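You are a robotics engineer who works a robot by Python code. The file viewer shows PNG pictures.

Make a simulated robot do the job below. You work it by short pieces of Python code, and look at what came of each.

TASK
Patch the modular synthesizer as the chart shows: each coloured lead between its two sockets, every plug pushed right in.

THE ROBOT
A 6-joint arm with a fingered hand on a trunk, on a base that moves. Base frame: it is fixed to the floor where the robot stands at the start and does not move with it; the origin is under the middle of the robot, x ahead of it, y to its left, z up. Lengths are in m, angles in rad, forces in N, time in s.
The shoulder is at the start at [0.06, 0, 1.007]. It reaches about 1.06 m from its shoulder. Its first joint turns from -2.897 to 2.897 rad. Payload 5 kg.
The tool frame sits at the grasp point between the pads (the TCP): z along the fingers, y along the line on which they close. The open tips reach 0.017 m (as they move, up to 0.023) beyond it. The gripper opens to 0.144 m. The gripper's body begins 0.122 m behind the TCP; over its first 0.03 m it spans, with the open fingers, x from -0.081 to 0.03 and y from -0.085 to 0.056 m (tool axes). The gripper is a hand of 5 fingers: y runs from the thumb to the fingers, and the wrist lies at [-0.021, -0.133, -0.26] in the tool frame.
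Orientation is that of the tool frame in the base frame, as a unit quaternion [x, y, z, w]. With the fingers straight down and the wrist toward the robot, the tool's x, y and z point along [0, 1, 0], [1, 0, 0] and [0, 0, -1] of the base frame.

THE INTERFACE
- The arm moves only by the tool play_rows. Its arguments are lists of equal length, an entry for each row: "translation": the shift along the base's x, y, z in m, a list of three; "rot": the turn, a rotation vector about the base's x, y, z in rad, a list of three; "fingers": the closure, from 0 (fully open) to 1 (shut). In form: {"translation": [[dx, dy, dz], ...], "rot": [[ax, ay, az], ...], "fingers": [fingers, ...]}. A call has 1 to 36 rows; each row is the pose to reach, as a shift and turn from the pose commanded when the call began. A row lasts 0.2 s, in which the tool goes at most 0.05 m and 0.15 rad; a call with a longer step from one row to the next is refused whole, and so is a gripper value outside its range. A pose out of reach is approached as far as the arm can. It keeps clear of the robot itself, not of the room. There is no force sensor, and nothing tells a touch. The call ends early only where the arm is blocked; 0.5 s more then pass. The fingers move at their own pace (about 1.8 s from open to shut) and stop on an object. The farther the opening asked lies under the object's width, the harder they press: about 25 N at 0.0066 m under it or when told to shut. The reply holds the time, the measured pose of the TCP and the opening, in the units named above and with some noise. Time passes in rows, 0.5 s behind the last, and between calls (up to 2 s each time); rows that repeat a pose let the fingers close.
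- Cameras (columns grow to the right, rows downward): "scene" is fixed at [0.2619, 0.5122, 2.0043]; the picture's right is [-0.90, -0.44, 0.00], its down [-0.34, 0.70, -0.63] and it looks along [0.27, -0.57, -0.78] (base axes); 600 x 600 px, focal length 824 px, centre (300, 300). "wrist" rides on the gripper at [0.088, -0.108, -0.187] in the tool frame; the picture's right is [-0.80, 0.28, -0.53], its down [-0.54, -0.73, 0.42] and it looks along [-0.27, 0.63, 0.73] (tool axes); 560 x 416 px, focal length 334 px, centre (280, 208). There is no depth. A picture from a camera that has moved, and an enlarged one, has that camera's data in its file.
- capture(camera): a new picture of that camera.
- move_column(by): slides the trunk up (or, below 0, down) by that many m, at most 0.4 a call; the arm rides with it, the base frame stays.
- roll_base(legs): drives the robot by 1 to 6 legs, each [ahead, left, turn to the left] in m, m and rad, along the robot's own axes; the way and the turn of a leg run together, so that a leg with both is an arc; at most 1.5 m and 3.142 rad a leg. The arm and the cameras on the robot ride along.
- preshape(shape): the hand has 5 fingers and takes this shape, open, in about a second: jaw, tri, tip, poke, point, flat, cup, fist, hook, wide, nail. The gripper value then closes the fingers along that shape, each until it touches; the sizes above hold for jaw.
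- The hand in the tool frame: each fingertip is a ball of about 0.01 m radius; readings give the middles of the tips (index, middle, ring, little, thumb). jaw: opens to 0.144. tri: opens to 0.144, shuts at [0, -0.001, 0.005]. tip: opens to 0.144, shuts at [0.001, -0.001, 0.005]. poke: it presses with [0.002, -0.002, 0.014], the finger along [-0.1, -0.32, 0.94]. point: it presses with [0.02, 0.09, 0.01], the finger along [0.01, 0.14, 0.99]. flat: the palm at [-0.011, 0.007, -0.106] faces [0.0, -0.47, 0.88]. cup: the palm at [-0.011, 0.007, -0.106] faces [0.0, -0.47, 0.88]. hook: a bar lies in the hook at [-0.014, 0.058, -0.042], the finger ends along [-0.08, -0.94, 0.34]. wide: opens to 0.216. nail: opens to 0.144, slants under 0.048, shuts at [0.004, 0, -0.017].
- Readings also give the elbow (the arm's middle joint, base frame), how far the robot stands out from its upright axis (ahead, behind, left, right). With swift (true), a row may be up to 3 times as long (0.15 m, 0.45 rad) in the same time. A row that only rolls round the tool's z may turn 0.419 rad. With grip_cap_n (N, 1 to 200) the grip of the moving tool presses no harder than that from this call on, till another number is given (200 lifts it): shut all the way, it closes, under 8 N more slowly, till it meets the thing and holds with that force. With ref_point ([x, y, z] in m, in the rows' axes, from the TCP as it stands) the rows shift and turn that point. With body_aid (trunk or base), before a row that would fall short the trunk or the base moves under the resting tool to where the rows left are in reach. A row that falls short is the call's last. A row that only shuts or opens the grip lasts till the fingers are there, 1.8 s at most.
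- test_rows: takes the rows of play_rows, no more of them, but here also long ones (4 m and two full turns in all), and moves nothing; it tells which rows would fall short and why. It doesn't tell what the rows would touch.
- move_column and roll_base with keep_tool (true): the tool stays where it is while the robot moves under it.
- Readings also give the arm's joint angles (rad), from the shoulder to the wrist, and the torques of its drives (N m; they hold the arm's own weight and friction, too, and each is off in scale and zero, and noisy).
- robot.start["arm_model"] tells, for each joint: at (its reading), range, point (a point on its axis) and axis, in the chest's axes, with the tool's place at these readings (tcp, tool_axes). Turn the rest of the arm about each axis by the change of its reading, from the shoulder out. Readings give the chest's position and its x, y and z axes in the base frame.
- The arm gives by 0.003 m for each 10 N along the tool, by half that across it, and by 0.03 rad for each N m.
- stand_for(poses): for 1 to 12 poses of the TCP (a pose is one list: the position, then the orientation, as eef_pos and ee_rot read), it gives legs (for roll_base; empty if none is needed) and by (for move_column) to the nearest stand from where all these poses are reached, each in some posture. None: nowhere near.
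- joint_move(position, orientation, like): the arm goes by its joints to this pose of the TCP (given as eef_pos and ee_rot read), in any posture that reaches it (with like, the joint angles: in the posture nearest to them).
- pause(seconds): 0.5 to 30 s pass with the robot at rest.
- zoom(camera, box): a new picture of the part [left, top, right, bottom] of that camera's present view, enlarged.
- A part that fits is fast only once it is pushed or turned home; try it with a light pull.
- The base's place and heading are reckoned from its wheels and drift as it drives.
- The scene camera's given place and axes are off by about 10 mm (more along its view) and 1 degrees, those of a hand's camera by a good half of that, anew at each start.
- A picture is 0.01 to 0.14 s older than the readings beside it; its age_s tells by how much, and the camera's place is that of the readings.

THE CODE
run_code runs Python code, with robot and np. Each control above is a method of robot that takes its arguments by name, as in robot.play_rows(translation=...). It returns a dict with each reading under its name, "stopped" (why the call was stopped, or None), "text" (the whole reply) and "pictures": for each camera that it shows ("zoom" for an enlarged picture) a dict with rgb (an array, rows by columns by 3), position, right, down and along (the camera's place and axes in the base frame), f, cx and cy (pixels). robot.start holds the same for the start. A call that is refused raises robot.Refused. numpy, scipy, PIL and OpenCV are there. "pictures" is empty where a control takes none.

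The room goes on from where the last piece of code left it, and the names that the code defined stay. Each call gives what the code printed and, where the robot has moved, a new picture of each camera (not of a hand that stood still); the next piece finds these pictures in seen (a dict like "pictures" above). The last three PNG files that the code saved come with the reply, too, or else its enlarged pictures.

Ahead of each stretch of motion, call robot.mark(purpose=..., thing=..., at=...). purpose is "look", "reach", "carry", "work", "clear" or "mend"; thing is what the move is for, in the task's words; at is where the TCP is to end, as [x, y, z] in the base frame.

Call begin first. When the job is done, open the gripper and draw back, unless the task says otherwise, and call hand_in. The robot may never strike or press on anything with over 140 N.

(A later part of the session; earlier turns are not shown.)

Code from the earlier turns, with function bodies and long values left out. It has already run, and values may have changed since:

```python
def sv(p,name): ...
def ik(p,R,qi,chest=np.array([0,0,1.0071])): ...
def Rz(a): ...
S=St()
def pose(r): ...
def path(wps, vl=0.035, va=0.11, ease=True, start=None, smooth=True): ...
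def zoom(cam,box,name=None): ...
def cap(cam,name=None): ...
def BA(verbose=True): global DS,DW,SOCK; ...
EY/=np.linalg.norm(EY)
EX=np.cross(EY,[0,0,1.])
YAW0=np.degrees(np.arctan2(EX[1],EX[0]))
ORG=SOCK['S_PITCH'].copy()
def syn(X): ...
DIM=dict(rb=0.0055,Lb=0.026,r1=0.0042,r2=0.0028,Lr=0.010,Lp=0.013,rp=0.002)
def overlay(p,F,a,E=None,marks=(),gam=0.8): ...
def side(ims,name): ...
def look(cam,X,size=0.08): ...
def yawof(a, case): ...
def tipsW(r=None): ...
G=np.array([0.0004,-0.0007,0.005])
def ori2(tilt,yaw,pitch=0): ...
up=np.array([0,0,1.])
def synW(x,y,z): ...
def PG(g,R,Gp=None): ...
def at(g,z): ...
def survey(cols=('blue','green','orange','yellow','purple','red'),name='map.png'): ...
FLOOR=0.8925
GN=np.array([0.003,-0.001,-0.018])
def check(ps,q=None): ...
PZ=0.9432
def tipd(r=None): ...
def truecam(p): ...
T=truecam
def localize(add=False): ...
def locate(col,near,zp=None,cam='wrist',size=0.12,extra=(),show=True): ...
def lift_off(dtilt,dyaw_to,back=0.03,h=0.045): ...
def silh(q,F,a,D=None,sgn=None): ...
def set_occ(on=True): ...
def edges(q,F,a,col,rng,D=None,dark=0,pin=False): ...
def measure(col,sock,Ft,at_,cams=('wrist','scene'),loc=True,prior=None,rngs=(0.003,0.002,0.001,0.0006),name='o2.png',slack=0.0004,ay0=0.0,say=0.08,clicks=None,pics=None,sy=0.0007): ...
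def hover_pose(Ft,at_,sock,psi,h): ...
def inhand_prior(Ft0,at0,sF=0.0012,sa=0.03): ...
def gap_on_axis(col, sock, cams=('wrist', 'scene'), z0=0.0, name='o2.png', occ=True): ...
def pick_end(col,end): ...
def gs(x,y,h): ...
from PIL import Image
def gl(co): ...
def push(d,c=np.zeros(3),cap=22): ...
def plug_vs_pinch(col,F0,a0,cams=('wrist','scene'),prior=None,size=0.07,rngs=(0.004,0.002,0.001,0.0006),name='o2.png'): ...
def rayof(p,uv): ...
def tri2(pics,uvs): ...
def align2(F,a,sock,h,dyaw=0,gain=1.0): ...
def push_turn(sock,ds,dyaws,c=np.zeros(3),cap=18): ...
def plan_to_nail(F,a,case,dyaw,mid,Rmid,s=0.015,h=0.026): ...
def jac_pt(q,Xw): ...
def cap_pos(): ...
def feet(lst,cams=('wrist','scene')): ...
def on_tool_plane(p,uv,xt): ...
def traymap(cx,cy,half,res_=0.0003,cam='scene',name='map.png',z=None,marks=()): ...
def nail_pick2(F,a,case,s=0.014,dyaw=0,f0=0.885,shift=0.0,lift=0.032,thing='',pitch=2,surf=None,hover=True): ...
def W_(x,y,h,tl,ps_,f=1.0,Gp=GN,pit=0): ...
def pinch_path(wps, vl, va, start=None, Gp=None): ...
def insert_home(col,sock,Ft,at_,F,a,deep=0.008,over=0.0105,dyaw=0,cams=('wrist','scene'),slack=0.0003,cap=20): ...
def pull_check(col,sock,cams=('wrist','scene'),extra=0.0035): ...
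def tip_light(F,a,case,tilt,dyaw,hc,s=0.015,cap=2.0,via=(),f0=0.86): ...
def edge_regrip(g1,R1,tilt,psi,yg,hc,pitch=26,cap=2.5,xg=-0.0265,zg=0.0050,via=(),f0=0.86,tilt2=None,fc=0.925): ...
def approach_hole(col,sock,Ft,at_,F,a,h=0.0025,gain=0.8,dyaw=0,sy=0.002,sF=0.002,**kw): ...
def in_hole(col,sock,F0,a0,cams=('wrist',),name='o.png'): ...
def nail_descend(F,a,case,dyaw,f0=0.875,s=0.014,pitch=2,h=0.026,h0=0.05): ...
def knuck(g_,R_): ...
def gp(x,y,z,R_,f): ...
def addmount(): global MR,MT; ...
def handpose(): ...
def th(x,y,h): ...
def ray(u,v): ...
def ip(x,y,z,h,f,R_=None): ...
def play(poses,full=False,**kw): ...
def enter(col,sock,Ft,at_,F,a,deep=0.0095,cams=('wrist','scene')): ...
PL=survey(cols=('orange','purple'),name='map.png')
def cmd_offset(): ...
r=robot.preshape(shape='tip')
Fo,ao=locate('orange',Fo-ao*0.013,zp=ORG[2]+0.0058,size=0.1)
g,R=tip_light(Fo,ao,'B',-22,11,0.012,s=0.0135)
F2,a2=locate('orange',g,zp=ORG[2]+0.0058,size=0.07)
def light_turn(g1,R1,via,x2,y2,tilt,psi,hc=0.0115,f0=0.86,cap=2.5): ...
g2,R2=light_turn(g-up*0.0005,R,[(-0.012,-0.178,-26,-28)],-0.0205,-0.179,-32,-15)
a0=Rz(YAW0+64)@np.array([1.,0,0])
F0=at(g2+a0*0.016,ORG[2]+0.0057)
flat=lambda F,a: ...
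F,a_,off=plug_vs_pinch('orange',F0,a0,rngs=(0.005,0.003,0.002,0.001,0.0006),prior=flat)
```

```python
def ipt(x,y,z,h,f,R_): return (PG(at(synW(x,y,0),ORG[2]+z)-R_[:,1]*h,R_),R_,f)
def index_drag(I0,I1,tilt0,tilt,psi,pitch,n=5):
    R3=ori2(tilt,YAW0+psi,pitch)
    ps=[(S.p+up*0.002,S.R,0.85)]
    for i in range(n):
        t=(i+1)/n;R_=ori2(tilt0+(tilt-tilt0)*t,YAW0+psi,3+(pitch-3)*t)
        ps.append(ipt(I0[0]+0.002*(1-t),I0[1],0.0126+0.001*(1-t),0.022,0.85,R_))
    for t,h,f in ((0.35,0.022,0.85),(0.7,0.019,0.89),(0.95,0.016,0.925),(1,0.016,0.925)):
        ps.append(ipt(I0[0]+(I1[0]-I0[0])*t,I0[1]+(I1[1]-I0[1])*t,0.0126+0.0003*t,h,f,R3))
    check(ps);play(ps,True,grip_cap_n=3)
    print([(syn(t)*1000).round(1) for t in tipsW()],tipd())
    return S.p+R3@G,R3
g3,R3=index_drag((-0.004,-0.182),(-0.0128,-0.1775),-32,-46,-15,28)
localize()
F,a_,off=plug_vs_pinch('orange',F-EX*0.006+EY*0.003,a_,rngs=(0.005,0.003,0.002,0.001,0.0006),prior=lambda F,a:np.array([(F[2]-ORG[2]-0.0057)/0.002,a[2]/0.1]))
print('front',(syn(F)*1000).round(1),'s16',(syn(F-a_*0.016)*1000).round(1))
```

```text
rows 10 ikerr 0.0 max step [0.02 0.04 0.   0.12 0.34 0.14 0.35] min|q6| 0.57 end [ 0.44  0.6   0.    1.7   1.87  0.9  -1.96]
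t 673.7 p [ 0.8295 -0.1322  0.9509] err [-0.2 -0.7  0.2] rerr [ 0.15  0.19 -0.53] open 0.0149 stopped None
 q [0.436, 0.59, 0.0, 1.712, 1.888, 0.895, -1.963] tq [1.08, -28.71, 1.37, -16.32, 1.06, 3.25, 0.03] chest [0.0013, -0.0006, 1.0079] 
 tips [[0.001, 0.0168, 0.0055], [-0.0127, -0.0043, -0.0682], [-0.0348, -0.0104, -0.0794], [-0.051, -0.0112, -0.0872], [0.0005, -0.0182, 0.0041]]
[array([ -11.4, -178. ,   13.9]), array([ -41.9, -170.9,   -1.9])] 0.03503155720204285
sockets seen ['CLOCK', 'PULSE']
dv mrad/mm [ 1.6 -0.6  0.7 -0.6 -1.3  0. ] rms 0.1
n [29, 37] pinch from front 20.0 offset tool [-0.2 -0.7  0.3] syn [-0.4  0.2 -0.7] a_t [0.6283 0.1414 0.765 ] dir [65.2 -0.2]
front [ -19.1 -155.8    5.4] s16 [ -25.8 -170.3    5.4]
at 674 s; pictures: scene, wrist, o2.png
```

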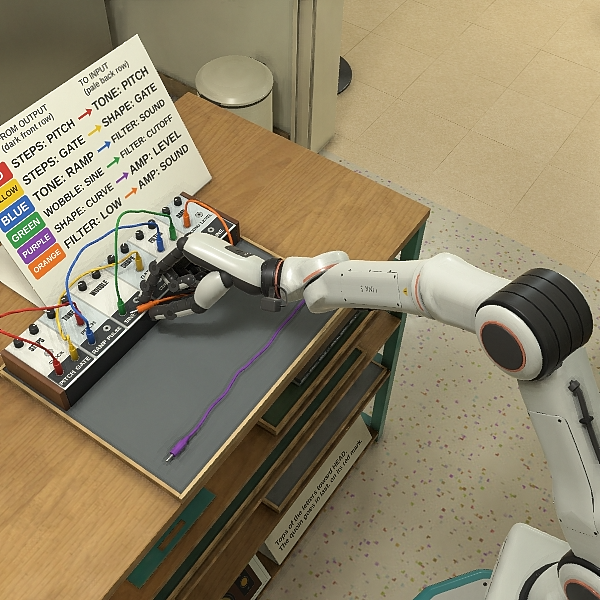

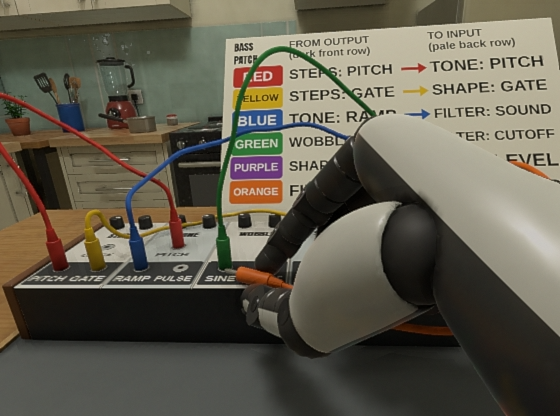

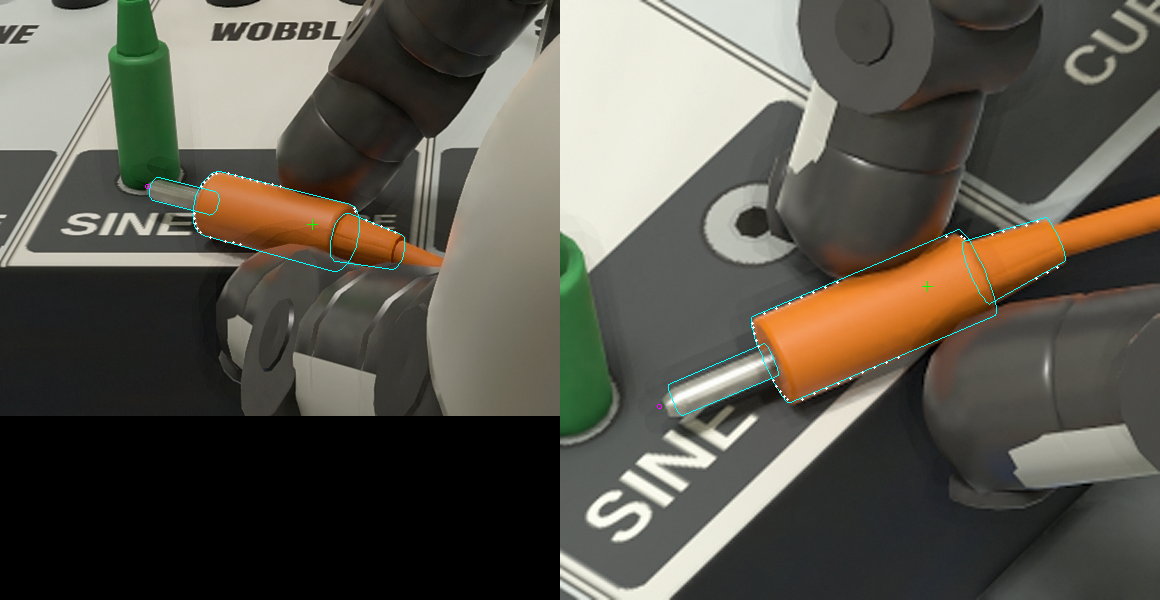

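```python
p1=S.p+at(a_,0)*0.0012
play([(p1,R3,0.925),(p1,R3,1.0),(p1,R3,1.0)],True,grip_cap_n=8);g3=p1+R3@G
robot.mark(purpose='carry',thing='orange lead, second plug to FILTER: LOW',at=PG(SOCK['LOW']+up*0.018,ori2(38,YAW0+45)).tolist())
Rm=ori2(-30,YAW0-6,14)
play(pinch_path([(g3+up*0.012-EX*0.004-EY*0.002,ori2(-42,YAW0-12,24),1.0),(synW(-0.048,-0.195,0.036),Rm,1.0)],0.012,0.11),True,grip_cap_n=11)
print(tipd())
at0=np.array([0.62,0.03,0.78]);at0/=np.linalg.norm(at0);Ft0=G+at0*0.019
Ft,at_,F,a_=measure('orange',None,Ft0,at0,prior=inhand_prior(Ft0,at0,sF=0.003,sa=0.1),slack=0.0008,say=0.2,sy=0.002,rngs=(0.004,0.003,0.002,0.001,0.0006))
ph=look('scene',S.p+S.R@np.array([0,0,-0.05]),0.17);HP=handpose()
I=overlay(ph,None,None,None,[],gam=0.6).resize((1000,1000),Image.LANCZOS);I.save('s.png')
```

```text
t 675.1 p [ 0.8294 -0.1305  0.9504] err [-0.9  0.  -0.3] rerr [ 0.15  0.19 -0.53] open 0.0143 stopped None
 q [0.435, 0.588, 0.0, 1.716, 1.892, 0.894, -1.967] tq [1.21, -28.2, 1.41, -16.77, 0.92, 3.24, 0.11] chest [0.0013, -0.0006, 1.0079] 
 tips [[0.0017, 0.0119, 0.0039], [-0.0125, -0.0022, -0.0825], [-0.036, -0.0077, -0.0922], [-0.0524, -0.0076, -0.0986], [0.0003, -0.0148, 0.0027]]
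t 676.8 p [ 0.8071 -0.1484  0.9821] err [ 0.5  0.4 -0.2] rerr [-0.1  -0.02 -0.34] open 0.0122 stopped None
 q [0.433, 0.485, 0.0, 1.536, 1.063, 0.684, -1.138] tq [1.21, -28.66, 1.52, -18.22, 1.13, 0.65, 0.09] chest [0.0013, -0.0006, 1.0079] 
 tips [[0.0014, 0.0122, 0.0056], [-0.0125, -0.0022, -0.0825], [-0.035, -0.0062, -0.093], [-0.0527, -0.0075, -0.0999], [0.0005, -0.0138, 0.0032]]
0.026126040649130135
sockets seen ['CLOCK', 'PULSE', 'SQUARE']
dv mrad/mm [ 0.3 -0.7  0.3 -0.3 -0.1  0. ] rms 0.15
orange F [ 0.8135 -0.1278  0.9714] a [ 0.2975  0.8889 -0.3482] n [28, 38] mad 0.13 sd mm [0.75 0.11 0.86] deg [0.9 0.8] {} [[-0.6 -0.1 -0.3]]
tool F [ 0.0132 -0.0015  0.0206] a [ 0.6342 -0.0234  0.7728] in-hand angle 50.6 pinch from front 20.2 offset [-0.  -0.4  0. ]
at 677 s; pictures: scene, wrist, o2.png, s.png
```

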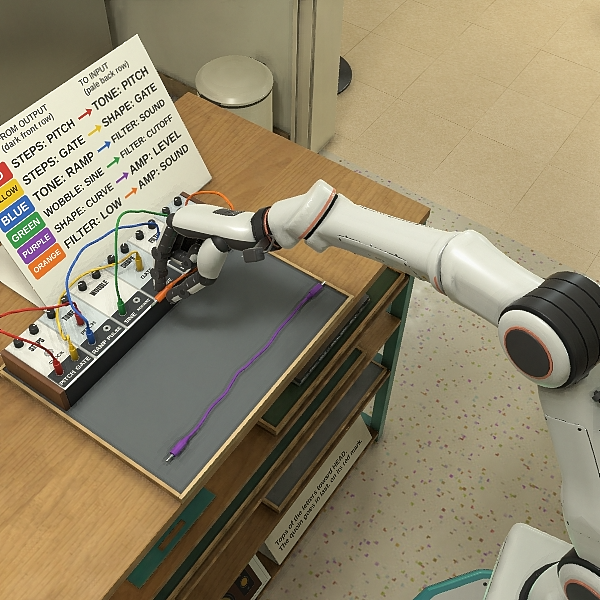

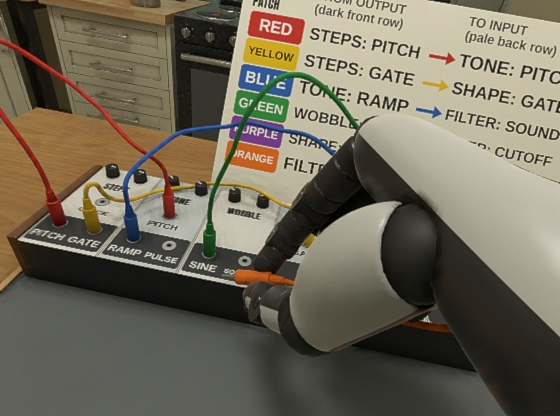

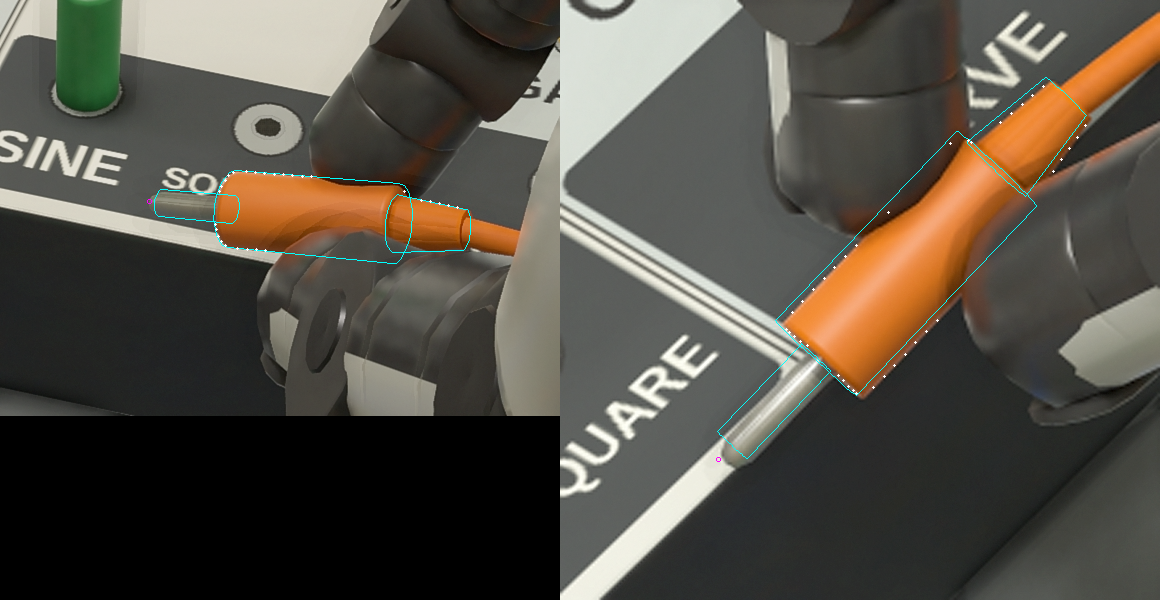

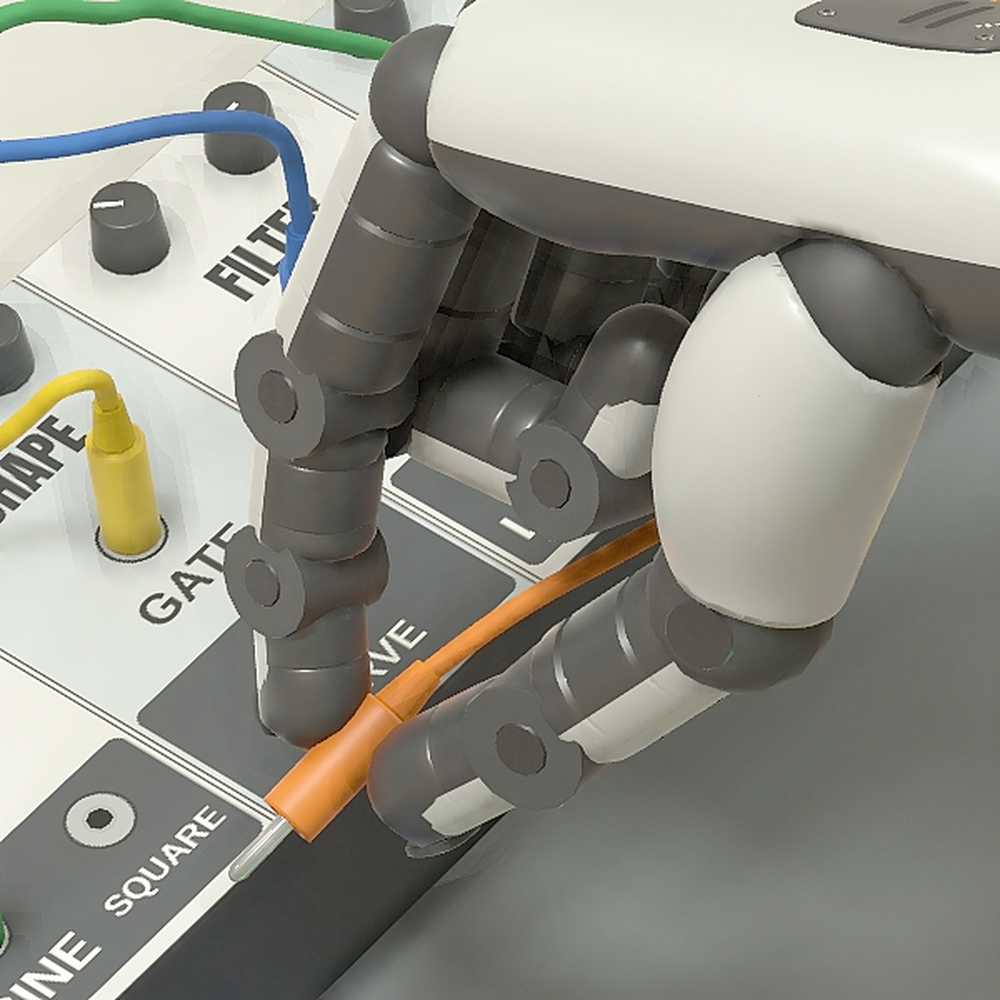

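```python
q=T(ph);Rc=np.c_[q['right'],q['down'],q['along']];Pn,Rn=HP
def onplane(u,v,xt):
    d=Rn.T@(Rc@np.array([(u*0.6-q['cx'])/q['f'],(v*0.6-q['cy'])/q['f'],1.0]));o=Rn.T@(q['position']-Pn)
    return o+d*(xt-o[0])/d[0]
for nm,u,v,xt in (('iTip',312,690,0.0014),('iDIP',262,582,0.014),('iPIP',279,395,0.018),('iMCP',430,95,0.012),('mDIP',549,484,-0.003),('mTip',640,355,-0.0125),('tTip',428,785,0.0005),('tIP',522,750,0.012),('tMP',745,625,0.002)):
    print(nm,(onplane(u,v,xt)*1000).round(1))
```

```text
iTip [ 1.4 11.1  4.9]
iDIP [ 14.   23.7 -13.8]
iPIP [ 18.   36.3 -47.6]
iMCP [  12.    42.2 -108.6]
mDIP [ -3.   -5.2 -57.5]
mTip [-12.5  -3.5 -83. ]
tTip [  0.5 -16.1   3.3]
tIP [ 12.  -32.  -24.1]
tMP [  2.  -50.4 -67. ]
at 677 s; pictures: none, as the robot has not moved
```

```python
def handpts(op=0.0):
    ch=[([(1.4,12+op,5),(4,24+op*0.85,-14),(7.5,36+op*0.55,-47.6),(12,42,-108)],(10,11,12,14)),
        ([(-12.5,-3,-83),(-13,-5,-57),(-13,29,-47),(-12,45,-106)],(10,11,12,14)),
        ([(-35,-6,-93),(-36,-7,-66),(-36,26,-55),(-36,42,-112)],(10,11,12,14)),
        ([(-52,-8,-100),(-54,-7,-78),(-58,20,-70),(-62,32,-120),(-60,-30,-165)],(10,11,12,18,22)),
        ([(0.5,-14-op,3),(1,-32-op*0.8,-24),(2,-50-op*0.4,-67),(5,-40,-120)],(11,12,16,24))]
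    P=[];Rr_=[]
    for pts,rs in ch:
        for i in range(len(pts)-1):
            for t in np.linspace(0,1,7): P.append(np.array(pts[i])*(1-t)+np.array(pts[i+1])*t);Rr_.append(rs[i]*(1-t)+rs[i+1]*t)
    return np.array(P)/1000,np.array(Rr_)/1000
OCCUP=['S_PITCH','T_PITCH','S_GATE','H_GATE','RAMP','F_SOUND','SINE','CUTOFF','A_SOUND']
KNOBS=[synW(0.086,y,0) for y in (0,-0.033,-0.07,-0.103,-0.14,-0.173,-0.21,-0.243,-0.28,-0.313,-0.35,-0.383)]
def clearance(poses,op=0.0,skip=()):
    P,r=handpts(op);best={}
    for p_,R_,f_ in poses:
        W=p_+P@R_.T
        for nm,X,hh,rr in [(k,SOCK[k],0.036,0.0055) for k in OCCUP if k not in skip]+[('knob',X,0.013,0.008) for X in KNOBS]:
            d=np.hypot(np.maximum(np.linalg.norm((W-X)[:,:2],axis=1)-rr,0),np.maximum(W[:,2]-X[2]-hh,0))-r
            best[nm]=min(best.get(nm,9),d.min())
    return {k:round(float(v)*1000) for k,v in best.items() if v<0.02}
Ftc=G+at_*0.020
qn=np.array(S.last['joint angles'])
for ps_ in (15,22,28,35,42):
    Ph,Rh=hover_pose(Ftc,at_,'LOW',ps_,-0.016);print(ps_,clearance([(Ph,Rh,1)],8),ik(Ph,Rh,np.array([0.1,0.68,0,1.1,-0.9,0.8,-0.2]))[0].round(2))
```

```text
15 {'H_GATE': 5, 'F_SOUND': 5} [ 0.16  0.62  0.    1.29 -0.91  0.55 -0.1 ]
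22 {'H_GATE': 7, 'F_SOUND': 7} [ 0.2   0.58  0.    1.34 -0.7   0.42 -0.31]
28 {'H_GATE': 9, 'F_SOUND': 9} [ 0.23  0.56  0.    1.37 -0.4   0.35 -0.63]
35 {'H_GATE': 12, 'F_SOUND': 11} [ 0.27  0.55  0.    1.4   0.06  0.32 -1.16]
42 {'H_GATE': 16, 'F_SOUND': 13} [ 0.31  0.55  0.    1.4   0.45  0.38 -1.66]
at 677 s; pictures: none, as the robot has not moved
```

```python
Ph,Rh=hover_pose(Ftc,at_,'LOW',22,0.008)
gh=Ph+Rh@G
ps=pinch_path([(synW(-0.056,-0.245,0.048),ori2(5,YAW0+8,6),1.0),(synW(-0.027,-0.284,0.049),Rh,1.0),(gh+up*0.003,Rh,1.0)],0.015,0.11)+[(Ph,Rh,1.0)];check(ps);print(clearance(ps))
play(ps,True);print(tipd())
Ft,at_,F,a_=measure('orange','LOW',Ftc,at_,cams=('wrist',),prior=inhand_prior(Ftc,at_,sF=0.0012,sa=0.04),say=0.2,sy=0.001,ay0=at_[1])
```

```text
rows 17 ikerr 0.0 max step [0.02 0.04 0.   0.05 0.17 0.04 0.1 ] min|q6| 0.44 end [ 0.2   0.57  0.    1.31 -0.64  0.47 -0.4 ]
{'F_SOUND': 14}
t 680.7 p [ 0.8423 -0.2344  0.9893] err [-0.5 -0.3  1.1] rerr [ 0.05 -0.22 -0.4 ] open 0.0122 stopped None
 q [0.197, 0.557, 0.0, 1.321, -0.656, 0.469, -0.377] tq [0.8, -30.7, 1.46, -19.03, -0.54, -2.47, 0.35] chest [0.0015, -0.0003, 1.0079] 
 tips [[0.0014, 0.0122, 0.0056], [-0.0125, -0.0022, -0.0825], [-0.035, -0.0062, -0.093], [-0.0527, -0.0075, -0.0999], [0.0005, -0.0138, 0.0032]]
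0.026126040649130135
sockets seen ['SQUARE', 'LINE', 'LEVEL', 'HIGH', 'LOW', 'CURVE']
dv mrad/mm [ 1.3  0.1  0.1  0.1 -0.4  1.2] rms 0.16
orange F [ 0.8432 -0.238   0.9634] a [ 0.0282 -0.0446 -0.9986] n [31] mad 0.28 sd mm [0.56 0.58 0.44] deg [1.6 0.5] {} 
tool F [ 0.0125 -0.0013  0.0222] a [ 0.5941 -0.011   0.8043] in-hand angle 53.6 pinch from front 21.0 offset [-0.4 -0.3  0.3]
tip-socket mm (syn) [ 1.01 -1.49  7.36] tilt deg [ 2.  -2.3]
at 681 s; pictures: scene, wrist, o2.png
```

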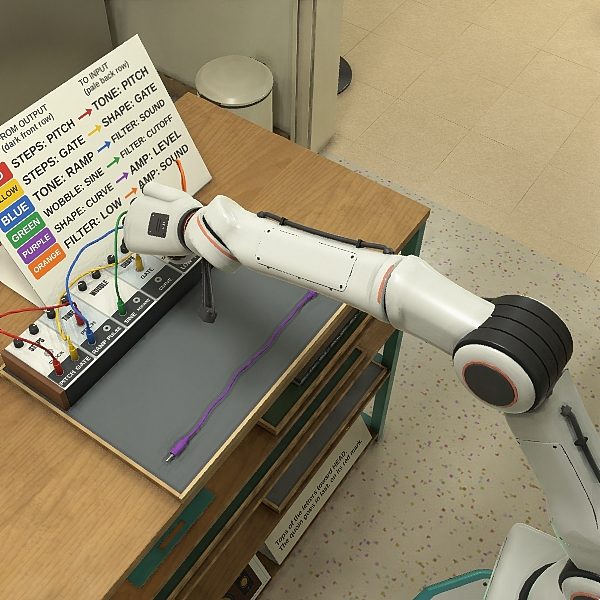

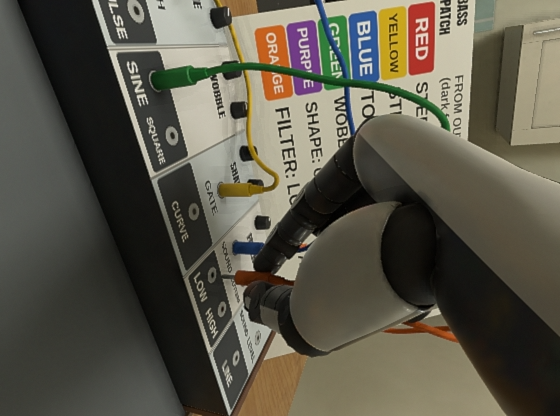

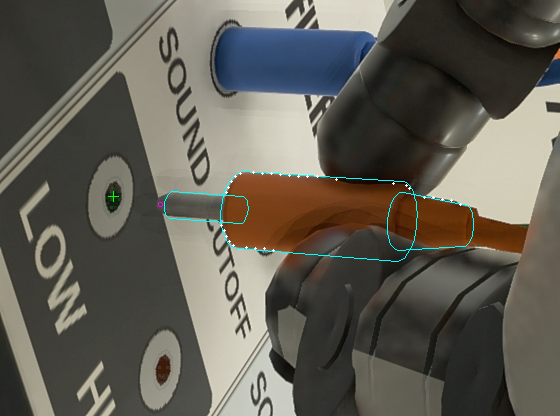

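```python
atc=np.array([0.630,-0.01,0.776]);atc/=np.linalg.norm(atc)
def measB(col,sock,Ftc,atc,loc=True,sa=0.012):
    return measure(col,sock,Ftc,atc,cams=('wrist',),loc=loc,prior=lambda Fl,al:np.r_[(Fl-Ftc)/0.002,(al-atc)/sa],say=0.2,sy=0.001)
Ft,at_,F,a_=measB('orange','LOW',G+atc*0.0205,atc,loc=False)
P_,R_=align2(F,a_,'LOW',0.002,0,0.7)
robot.mark(purpose='work',thing='orange plug into FILTER: LOW',at=(P_-up*0.017).tolist())
play(path([(P_+up*0.0018,R_,1.0)],vl=0.004,va=0.08,ease=False)+[(P_,R_,1.0)],True)
Ft,at_,F,a_=measB('orange','LOW',Ft,at_)
Image.fromarray((255*(look('wrist',SOCK['LOW']+up*0.003,0.022)['rgb']/255.)**0.6).astype(np.uint8)).save('a.png')
```

```text
orange F [ 0.8433 -0.238   0.9633] a [ 0.0057 -0.0131 -0.9999] n [28] mad 0.28 sd mm [0.83 0.86 0.67] deg [0.7 0.3] {} 
tool F [ 0.0126 -0.0012  0.0222] a [ 0.6223 -0.0256  0.7823] in-hand angle 51.5 pinch from front 21.1 offset [-0.9  0.   0.7]
tip-socket mm (syn) [ 0.67 -1.03  7.22] tilt deg [ 0.4 -0.7]
t 681.7 p [ 0.8426 -0.2321  0.983 ] err [ 0.2  1.2 -0.1] rerr [ 0.11 -0.12 -0.4 ] open 0.0122 stopped None
 q [0.197, 0.564, 0.0, 1.321, -0.646, 0.468, -0.38] tq [1.32, -30.52, 1.45, -19.81, -0.41, -2.53, 0.31] chest [0.0015, -0.0003, 1.0079] 
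 tips [[0.0014, 0.0122, 0.0056], [-0.0125, -0.0022, -0.0825], [-0.035, -0.0062, -0.093], [-0.0527, -0.0075, -0.0999], [0.0005, -0.0138, 0.0032]]
sockets seen ['PULSE', 'SQUARE', 'LINE', 'LEVEL', 'HIGH', 'LOW', 'CURVE']
dv mrad/mm [ 1.8 -0.5  0.2  0.  -0.1  0.7] rms 0.24
orange F [ 0.8437 -0.2366  0.9569] a [-0.0003 -0.0057 -1.    ] n [28] mad 0.11 sd mm [0.83 0.86 0.69] deg [0.7 0.3] {} 
tool F [ 0.0125 -0.001   0.0227] a [ 0.6217 -0.0265  0.7828] in-hand angle 51.5 pinch from front 21.4 offset [-1.2  0.2  1. ]
tip-socket mm (syn) [0.81 0.46 0.82] tilt deg [ 0.  -0.3]
at 682 s; pictures: scene, wrist, o2.png, a.png
```

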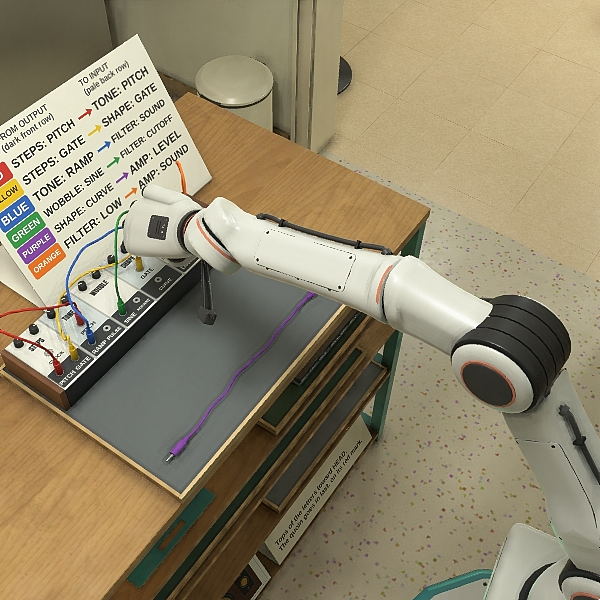

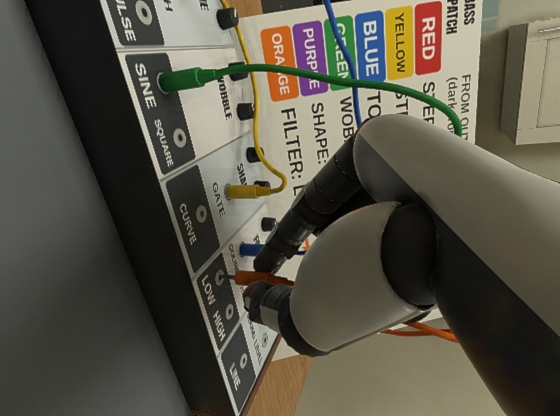

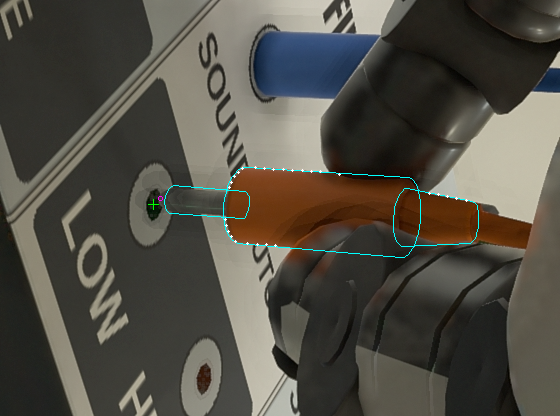

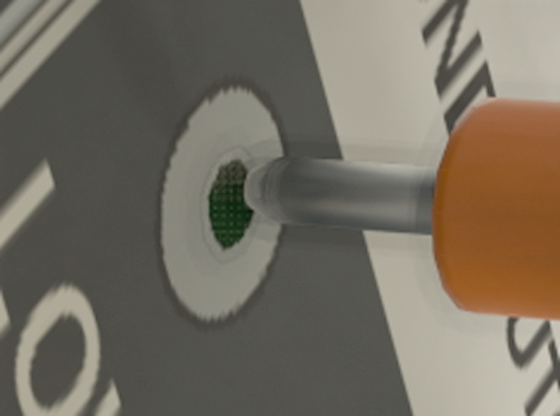

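```python
qw=T(cap('wrist'));rv=F-qw['position'];rv/=np.linalg.norm(rv)
F=F-rv*0.0016;Pn,Rn=handpose();Ft=Rn.T@(F-Pn)
print(Ft,(syn(F+a_*DIM['Lp'])-syn(SOCK['LOW']))*1000)
tip=F+a_*DIM['Lp'];e=SOCK['LOW']-tip;h=-e[2];c=at(e,0);p0=S.p.copy()
play([(p0+c-up*d,S.R,1.0) for d in (0.0003,h+0.0003,h+0.0025,h+0.005,h+0.0075,h+0.0095)],True)
F,a_,ax_=in_hole('orange','LOW',SOCK['LOW']+up*0.006,-up)
```

```text
[ 0.0129 -0.0017  0.0214] [-0.2882  1.33    1.5935]
t 683.3 p [ 0.8444 -0.2341  0.9735] err [1.9 0.6 1.5] rerr [ 0.01 -0.18 -0.3 ] open 0.0122 stopped None
 q [0.199, 0.571, 0.0, 1.333, -0.665, 0.445, -0.349] tq [1.38, -28.53, 1.53, -17.45, -0.31, -1.92, 0.4] chest [0.0014, -0.0003, 1.0079] 
 tips [[0.0014, 0.0122, 0.0056], [-0.0125, -0.0022, -0.0825], [-0.035, -0.0062, -0.093], [-0.0527, -0.0075, -0.0999], [-0.001, -0.014, 0.003]]
sockets seen ['SQUARE', 'LINE', 'LEVEL', 'HIGH', 'CURVE']
dv mrad/mm [ 0.6 -1.   1.1 -0.4 -0.4 -0.1] rms 0.17
depth 7.2 tilt [ 0.3 -1.1] pinch-axis [ 0.7  0.7 26.4] offset tool [ 0.  -0.9 -0. ] from front 19.7 n [34]
at 683 s; pictures: scene, wrist, o.png
```

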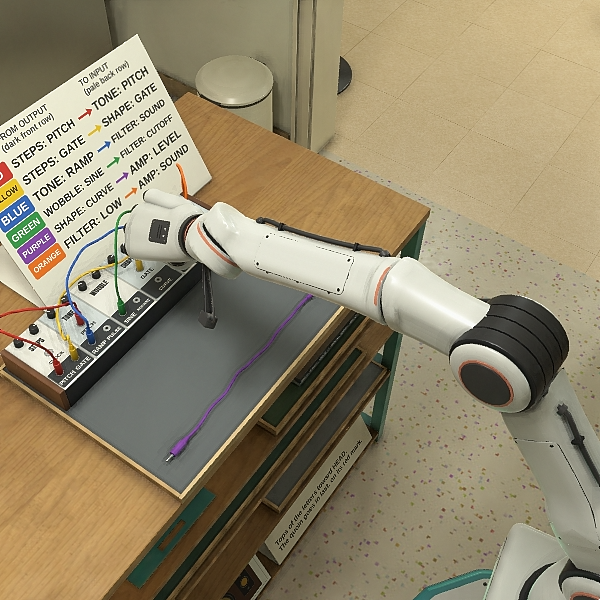

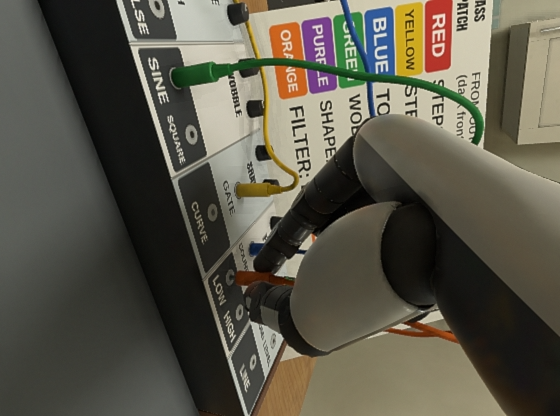

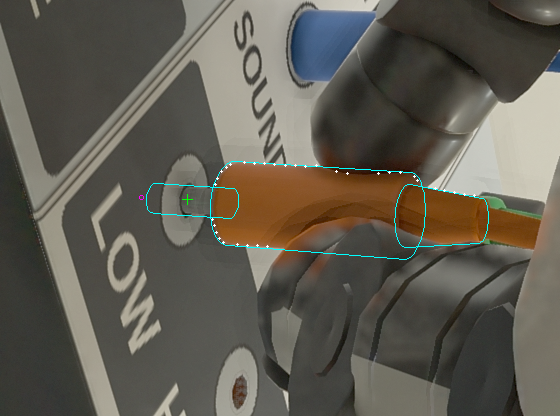

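```python
push(0.0175,c=-EX*0.0006-EY*0.0014,cap=19)
gap_on_axis('orange','LOW',cams=('wrist',),z0=-0.0003);print(tipd())
gap_on_axis('green','SINE',cams=('wrist',),occ=False,name='tmp.png')
ims=[]
for sk in ('LOW','SINE'):
    I=overlay(look('wrist',SOCK[sk]+up*0.002,0.020),None,None,None,[SOCK[sk]],gam=0.55);ims.append(I.crop((72,0,488,416)))
side(ims,'a.png')
```

```text
t 684.8 p [ 0.8428 -0.2324  0.9631] err [1.1 3.6 8.6] rerr [-0.26 -0.7  -0.22] open 0.0116 stopped None
 q [0.199, 0.578, 0.0, 1.353, -0.703, 0.41, -0.29] tq [1.63, -19.0, 1.36, -10.84, 0.07, -0.11, 0.59] chest [0.0004, 0.0005, 1.0075] 
 tips [[0.0014, 0.0122, 0.0056], [-0.0125, -0.0022, -0.0825], [-0.035, -0.0062, -0.093], [-0.0525, -0.0076, -0.0993], [-0.0016, -0.0115, 0.0024]]
sockets seen ['SQUARE', 'LINE', 'LEVEL', 'CURVE']
dv mrad/mm [ 1.3  0.4  1.4  0.7 -0.6  1.4] rms 0.17
orange LOW gap mm -0.27 tilt [-0.7 -0.9] n [27]
0.0241024894979751
sockets seen ['SQUARE', 'LINE', 'LEVEL', 'CURVE']
dv mrad/mm [ 1.3  0.4  1.4  0.7 -0.6  1.4] rms 0.16
green SINE gap mm -0.36 tilt [-0.   0.5] n [56]
at 685 s; pictures: scene, wrist, o2.png, tmp.png, a.png
```

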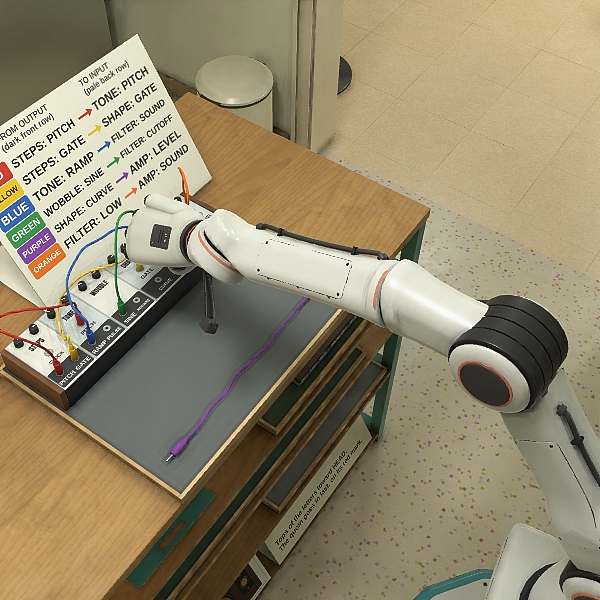

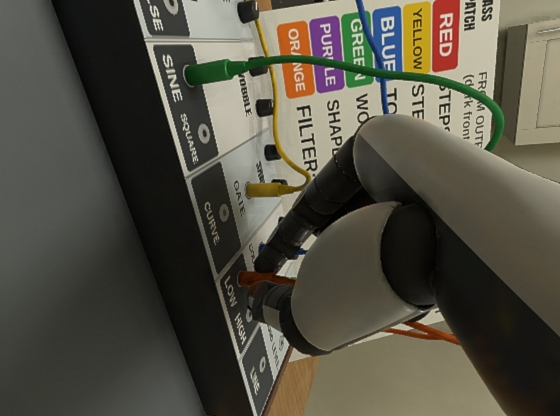

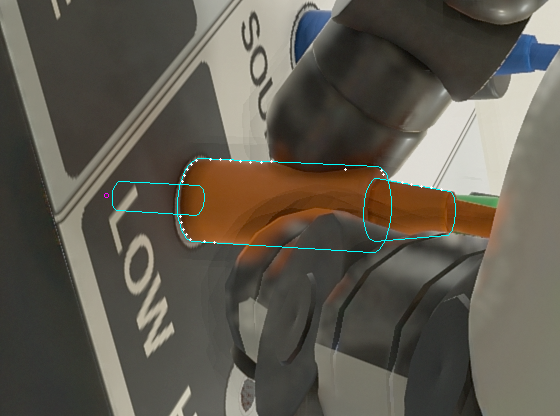

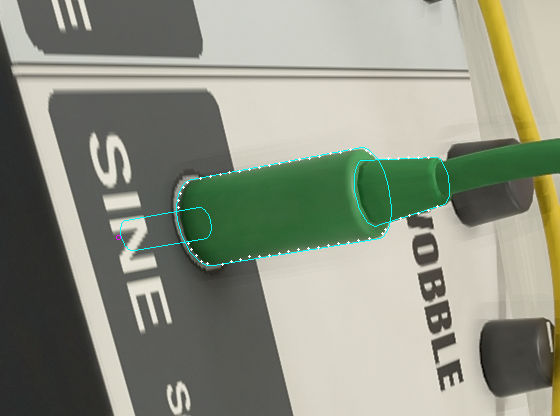

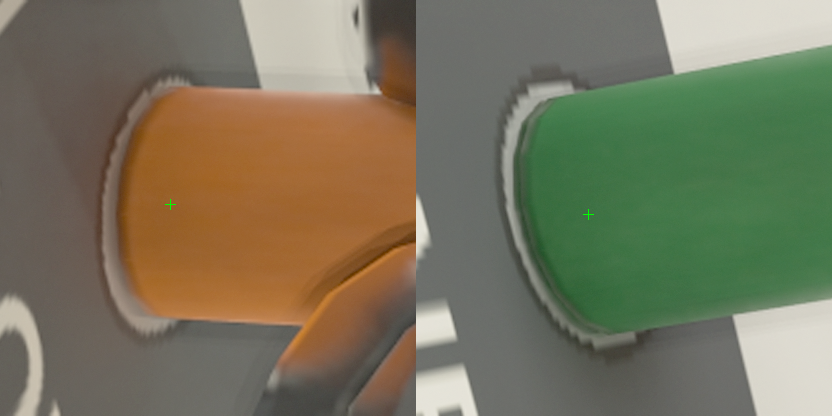

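```python
ez=pose(S.last)[0][2]-S.p[2];D=ez+0.0035;p0=S.p.copy();c=EX*0.0005+EY*0.0015
play([(p0+(up*D+c)*k_,S.R,1.0) for k_ in (0.33,0.66,0.9,1.0)],True,grip_cap_n=15)
gap_on_axis('orange','LOW',cams=('wrist',),z0=-0.0003)
```

```text
t 685.8 p [ 0.8427 -0.2345  0.9667] err [0.3 0.1 0.1] rerr [ 0.03 -0.05 -0.43] open 0.0111 stopped None
 q [0.199, 0.574, 0.0, 1.347, -0.679, 0.429, -0.325] tq [1.15, -30.28, 1.53, -18.56, -0.49, -1.89, 0.38] chest [0.002, -0.0001, 1.0068] 
 tips [[0.0014, 0.0122, 0.0056], [-0.0125, -0.0022, -0.0825], [-0.035, -0.0062, -0.093], [-0.0525, -0.0076, -0.0993], [-0.0008, -0.0127, 0.0028]]
sockets seen ['SQUARE', 'LINE', 'LEVEL', 'CURVE']
dv mrad/mm [ 0.7  0.2 -0.1 -0.2 -1.  -0.6] rms 0.18
orange LOW gap mm -0.58 tilt [-0.2 -0.5] n [28]
at 686 s; pictures: scene, wrist, o2.png
```

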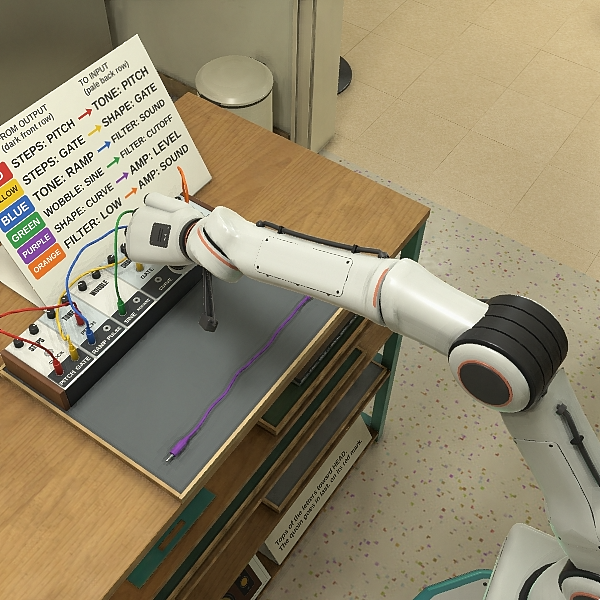

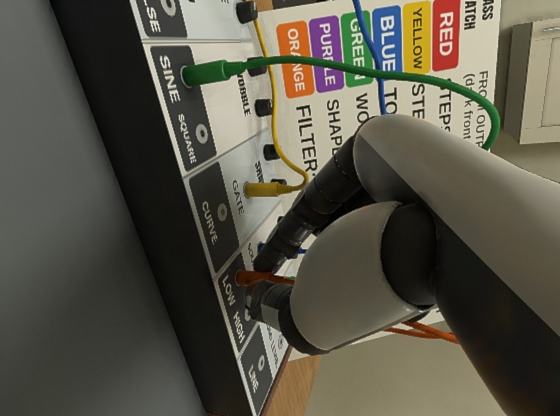

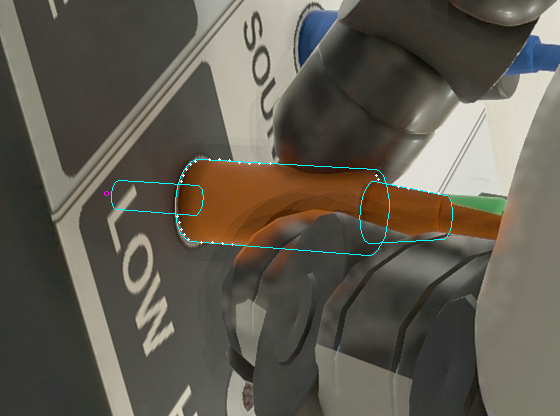

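```python
OCCUP.append('LOW')
Fp,ap=[x for x in PL['purple'] if syn(x[0])[1]<-0.3][0]
g,R=plan_to_nail(Fp,ap,'A',0,None,None,s=0.0145,h=0.05)
ps=[(S.p-up*0.001,S.R,0.86),(S.p-up*0.001,S.R,0.86)]
wp=[(synW(-0.005,-0.268,0.032),S.R,0.86),(synW(-0.017,-0.256,0.054),ori2(35,YAW0+20),0.86),(synW(-0.065,-0.257,0.064),ori2(25,YAW0+13),0.8),(synW(-0.14,-0.31,0.048),ori2(10,YAW0+3),0.45),(g+up*0.002,R,0.0)]
ps+=pinch_path(wp,0.024,0.11,start=ps[-1]);q=check(ps);print(clearance(ps,8))
robot.mark(purpose='clear',thing='orange plug in FILTER: LOW',at=ps[-1][0].tolist())
play(ps,True)
robot.mark(purpose='reach',thing='purple lead, right plug',at=PG(at(g,FLOOR+0.0105),R,GN).tolist())
r=robot.preshape(shape='nail');S.f=0.0;S.last=r
Fp,ap=locate('purple',Fp-ap*0.013,size=0.08)
print([(syn(t_)*1000).round(1) for t_ in tipsW()],tipd())
sv(zoom('scene',[0,150,330,480]),'s.png')
```

```text
rows 17 ikerr 0.0 max step [0.05 0.05 0.   0.05 0.09 0.11 0.08] min|q6| 0.43 end [ 0.62  0.28  0.    1.7   0.25  0.7  -0.87]
{'H_GATE': 8, 'F_SOUND': 7, 'LOW': 5}
t 689.8 p [ 0.6221 -0.3163  0.9496] err [-1.2 -0.2  0.1] rerr [ 0.   -0.   -0.44] open 0.1329 stopped None
 q [0.623, 0.274, 0.0, 1.707, 0.25, 0.689, -0.86] tq [0.72, -23.08, 1.4, -18.48, 0.48, -1.4, 0.24] chest [0.0009, -0.0, 1.0082] 
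 tips [[0.0005, 0.0763, 0.0043], [-0.0119, -0.0049, -0.0671], [-0.0353, -0.0099, -0.0775], [-0.0505, -0.0112, -0.0879], [0.0004, -0.0804, 0.0044]]
purple centre [-206.9 -392.5  -44.1] dir [-95.1   0. ] n 56
[array([-125.6, -397.7,    4.4]), array([-289.7, -383.1,    4.2])] 0.16470157862024273
at 695 s; pictures: scene, wrist, o.png, s.png
```

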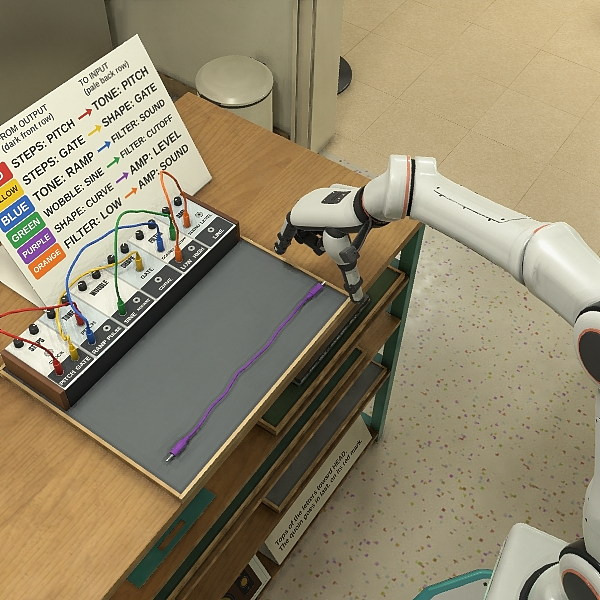

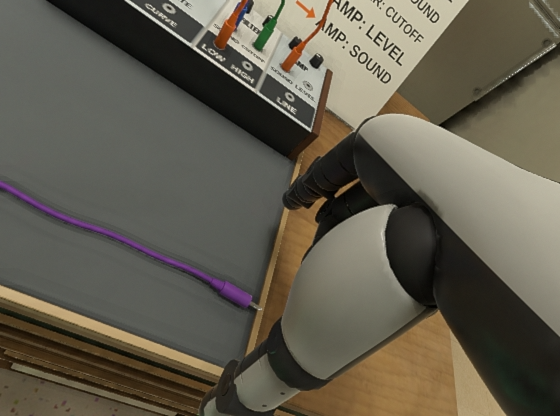

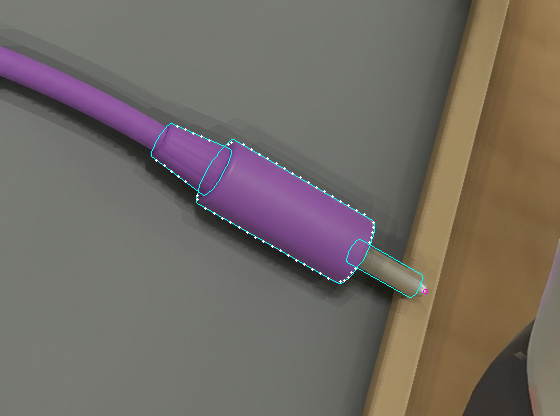

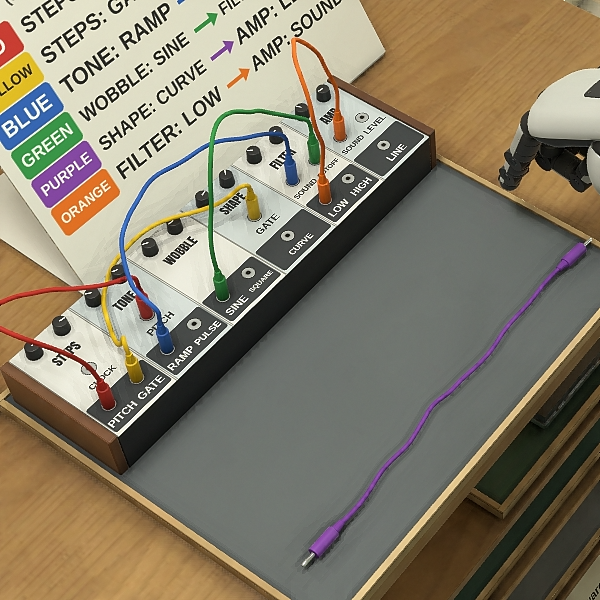

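```python
nail_descend(Fp,ap,'A',0,s=0.0145,f0=0.875)
Fp,ap=locate('purple',Fp-ap*0.013,size=0.08,show=False)
ok=tipd()<0.05 and nail_pick2(Fp,ap,'A',s=0.0145,dyaw=0,f0=0.875,thing='purple lead, right plug',hover=False)
if ok:
    st=at(synW(-0.005,-0.379,0),PZ);Rs=ori2(2,YAW0+6,0)
    robot.mark(purpose='carry',thing='purple lead, right plug: to the panel for a pin-down grip',at=PG(st+up*0.0124,Rs,GN).tolist())
    ps=pinch_path([(synW(-0.150,-0.400,0.012),ori2(0,YAW0+2,1),1),(synW(-0.060,-0.398,0.036),ori2(2,YAW0+6),1),(st+up*0.026-EY*0.006,Rs,1)],0.018,0.11,Gp=GN);check(ps)
    play(ps,True);print(tipd())
    PL=survey(cols=('purple',))
```

```text
rows 11 ikerr 0.0 max step [0.   0.01 0.   0.01 0.03 0.02 0.02] min|q6| 0.54 end [ 0.63  0.32  0.    1.79  0.44  0.54 -0.98]
t 700.1 p [ 0.6212 -0.32    0.9005] err [-1.7  0.3 -0. ] rerr [-0.24  0.07 -0.08] open 0.02 stopped None
 q [0.632, 0.312, 0.0, 1.796, 0.438, 0.529, -0.974] tq [1.1, -23.99, 1.46, -17.2, 0.46, -1.19, 0.24] chest [0.0009, -0.0, 1.0082] 
 tips [[0.0036, 0.0176, -0.0155], [-0.0121, -0.0049, -0.0674], [-0.0352, -0.0103, -0.0792], [-0.0505, -0.0112, -0.0879], [0.0032, -0.0221, -0.0182]]
0.039793718097207255
purple centre [-206.8 -390.7  -44.3] dir [-95.2   0. ] n 43
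rows 4 ikerr 0.0 max step [0.   0.02 0.   0.   0.03 0.02 0.02] min|q6| 0.5 end [ 0.63  0.34  0.    1.8   0.49  0.5  -1.01]
t 701.0 p [ 0.6218 -0.3174  0.8861] err [-1.5  1.   1.1] rerr [-0.24  0.07 -0.05] open 0.0185 stopped None
[array([-188.2, -389. ,  -39.2]), array([-226.9, -386.7,  -39.2])]
t 701.7 p [ 0.6217 -0.3177  0.8863] err [-1.6  0.7  1.3] rerr [-0.24  0.07 -0.05] open 0.0088 stopped None
t 703.2 p [ 0.6233 -0.3198  0.9174] err [-0.  -1.4  0.4] rerr [-0.24  0.07 -0.05] open 0.0071 stopped None
 q [0.63, 0.293, 0.0, 1.777, 0.387, 0.565, -0.937] tq [1.29, -23.08, 1.5, -18.04, 0.42, -1.21, 0.25] chest [0.0009, -0.0, 1.0082] 
 tips [[0.0049, 0.0119, -0.0174], [-0.0118, -0.0038, -0.0813], [-0.0362, -0.0082, -0.0913], [-0.052, -0.0087, -0.0983], [0.0033, -0.0137, -0.0192]]
tips 0.025713031715455106
rows 14 ikerr 0.0 max step [0.01 0.07 0.   0.11 0.04 0.06 0.03] min|q6| 0.56 end [ 0.51  0.95  0.    0.65 -0.    1.13 -0.89]
t 706.5 p [ 0.8217 -0.3445  0.9517] err [-1.7 -0.5  0.4] rerr [-0.11 -0.21 -0.31] open 0.0071 stopped None
 q [0.51, 0.918, 0.0, 0.695, 0.009, 1.103, -0.878] tq [1.32, -36.39, 1.51, -18.82, 0.66, -1.49, 0.16] chest [0.0019, -0.0004, 1.0073] 
 tips [[0.0049, 0.0119, -0.0174], [-0.0118, -0.0038, -0.0813], [-0.0362, -0.0082, -0.0913], [-0.052, -0.0087, -0.0983], [0.0033, -0.0137, -0.0192]]
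0.025713031715455106
purple centre [-192.3  -81.4] dir 126.1 n 56
purple centre [  29.2 -415.5] dir 117.0 n 27
at 706 s; pictures: scene, wrist, o.png, map.png
```

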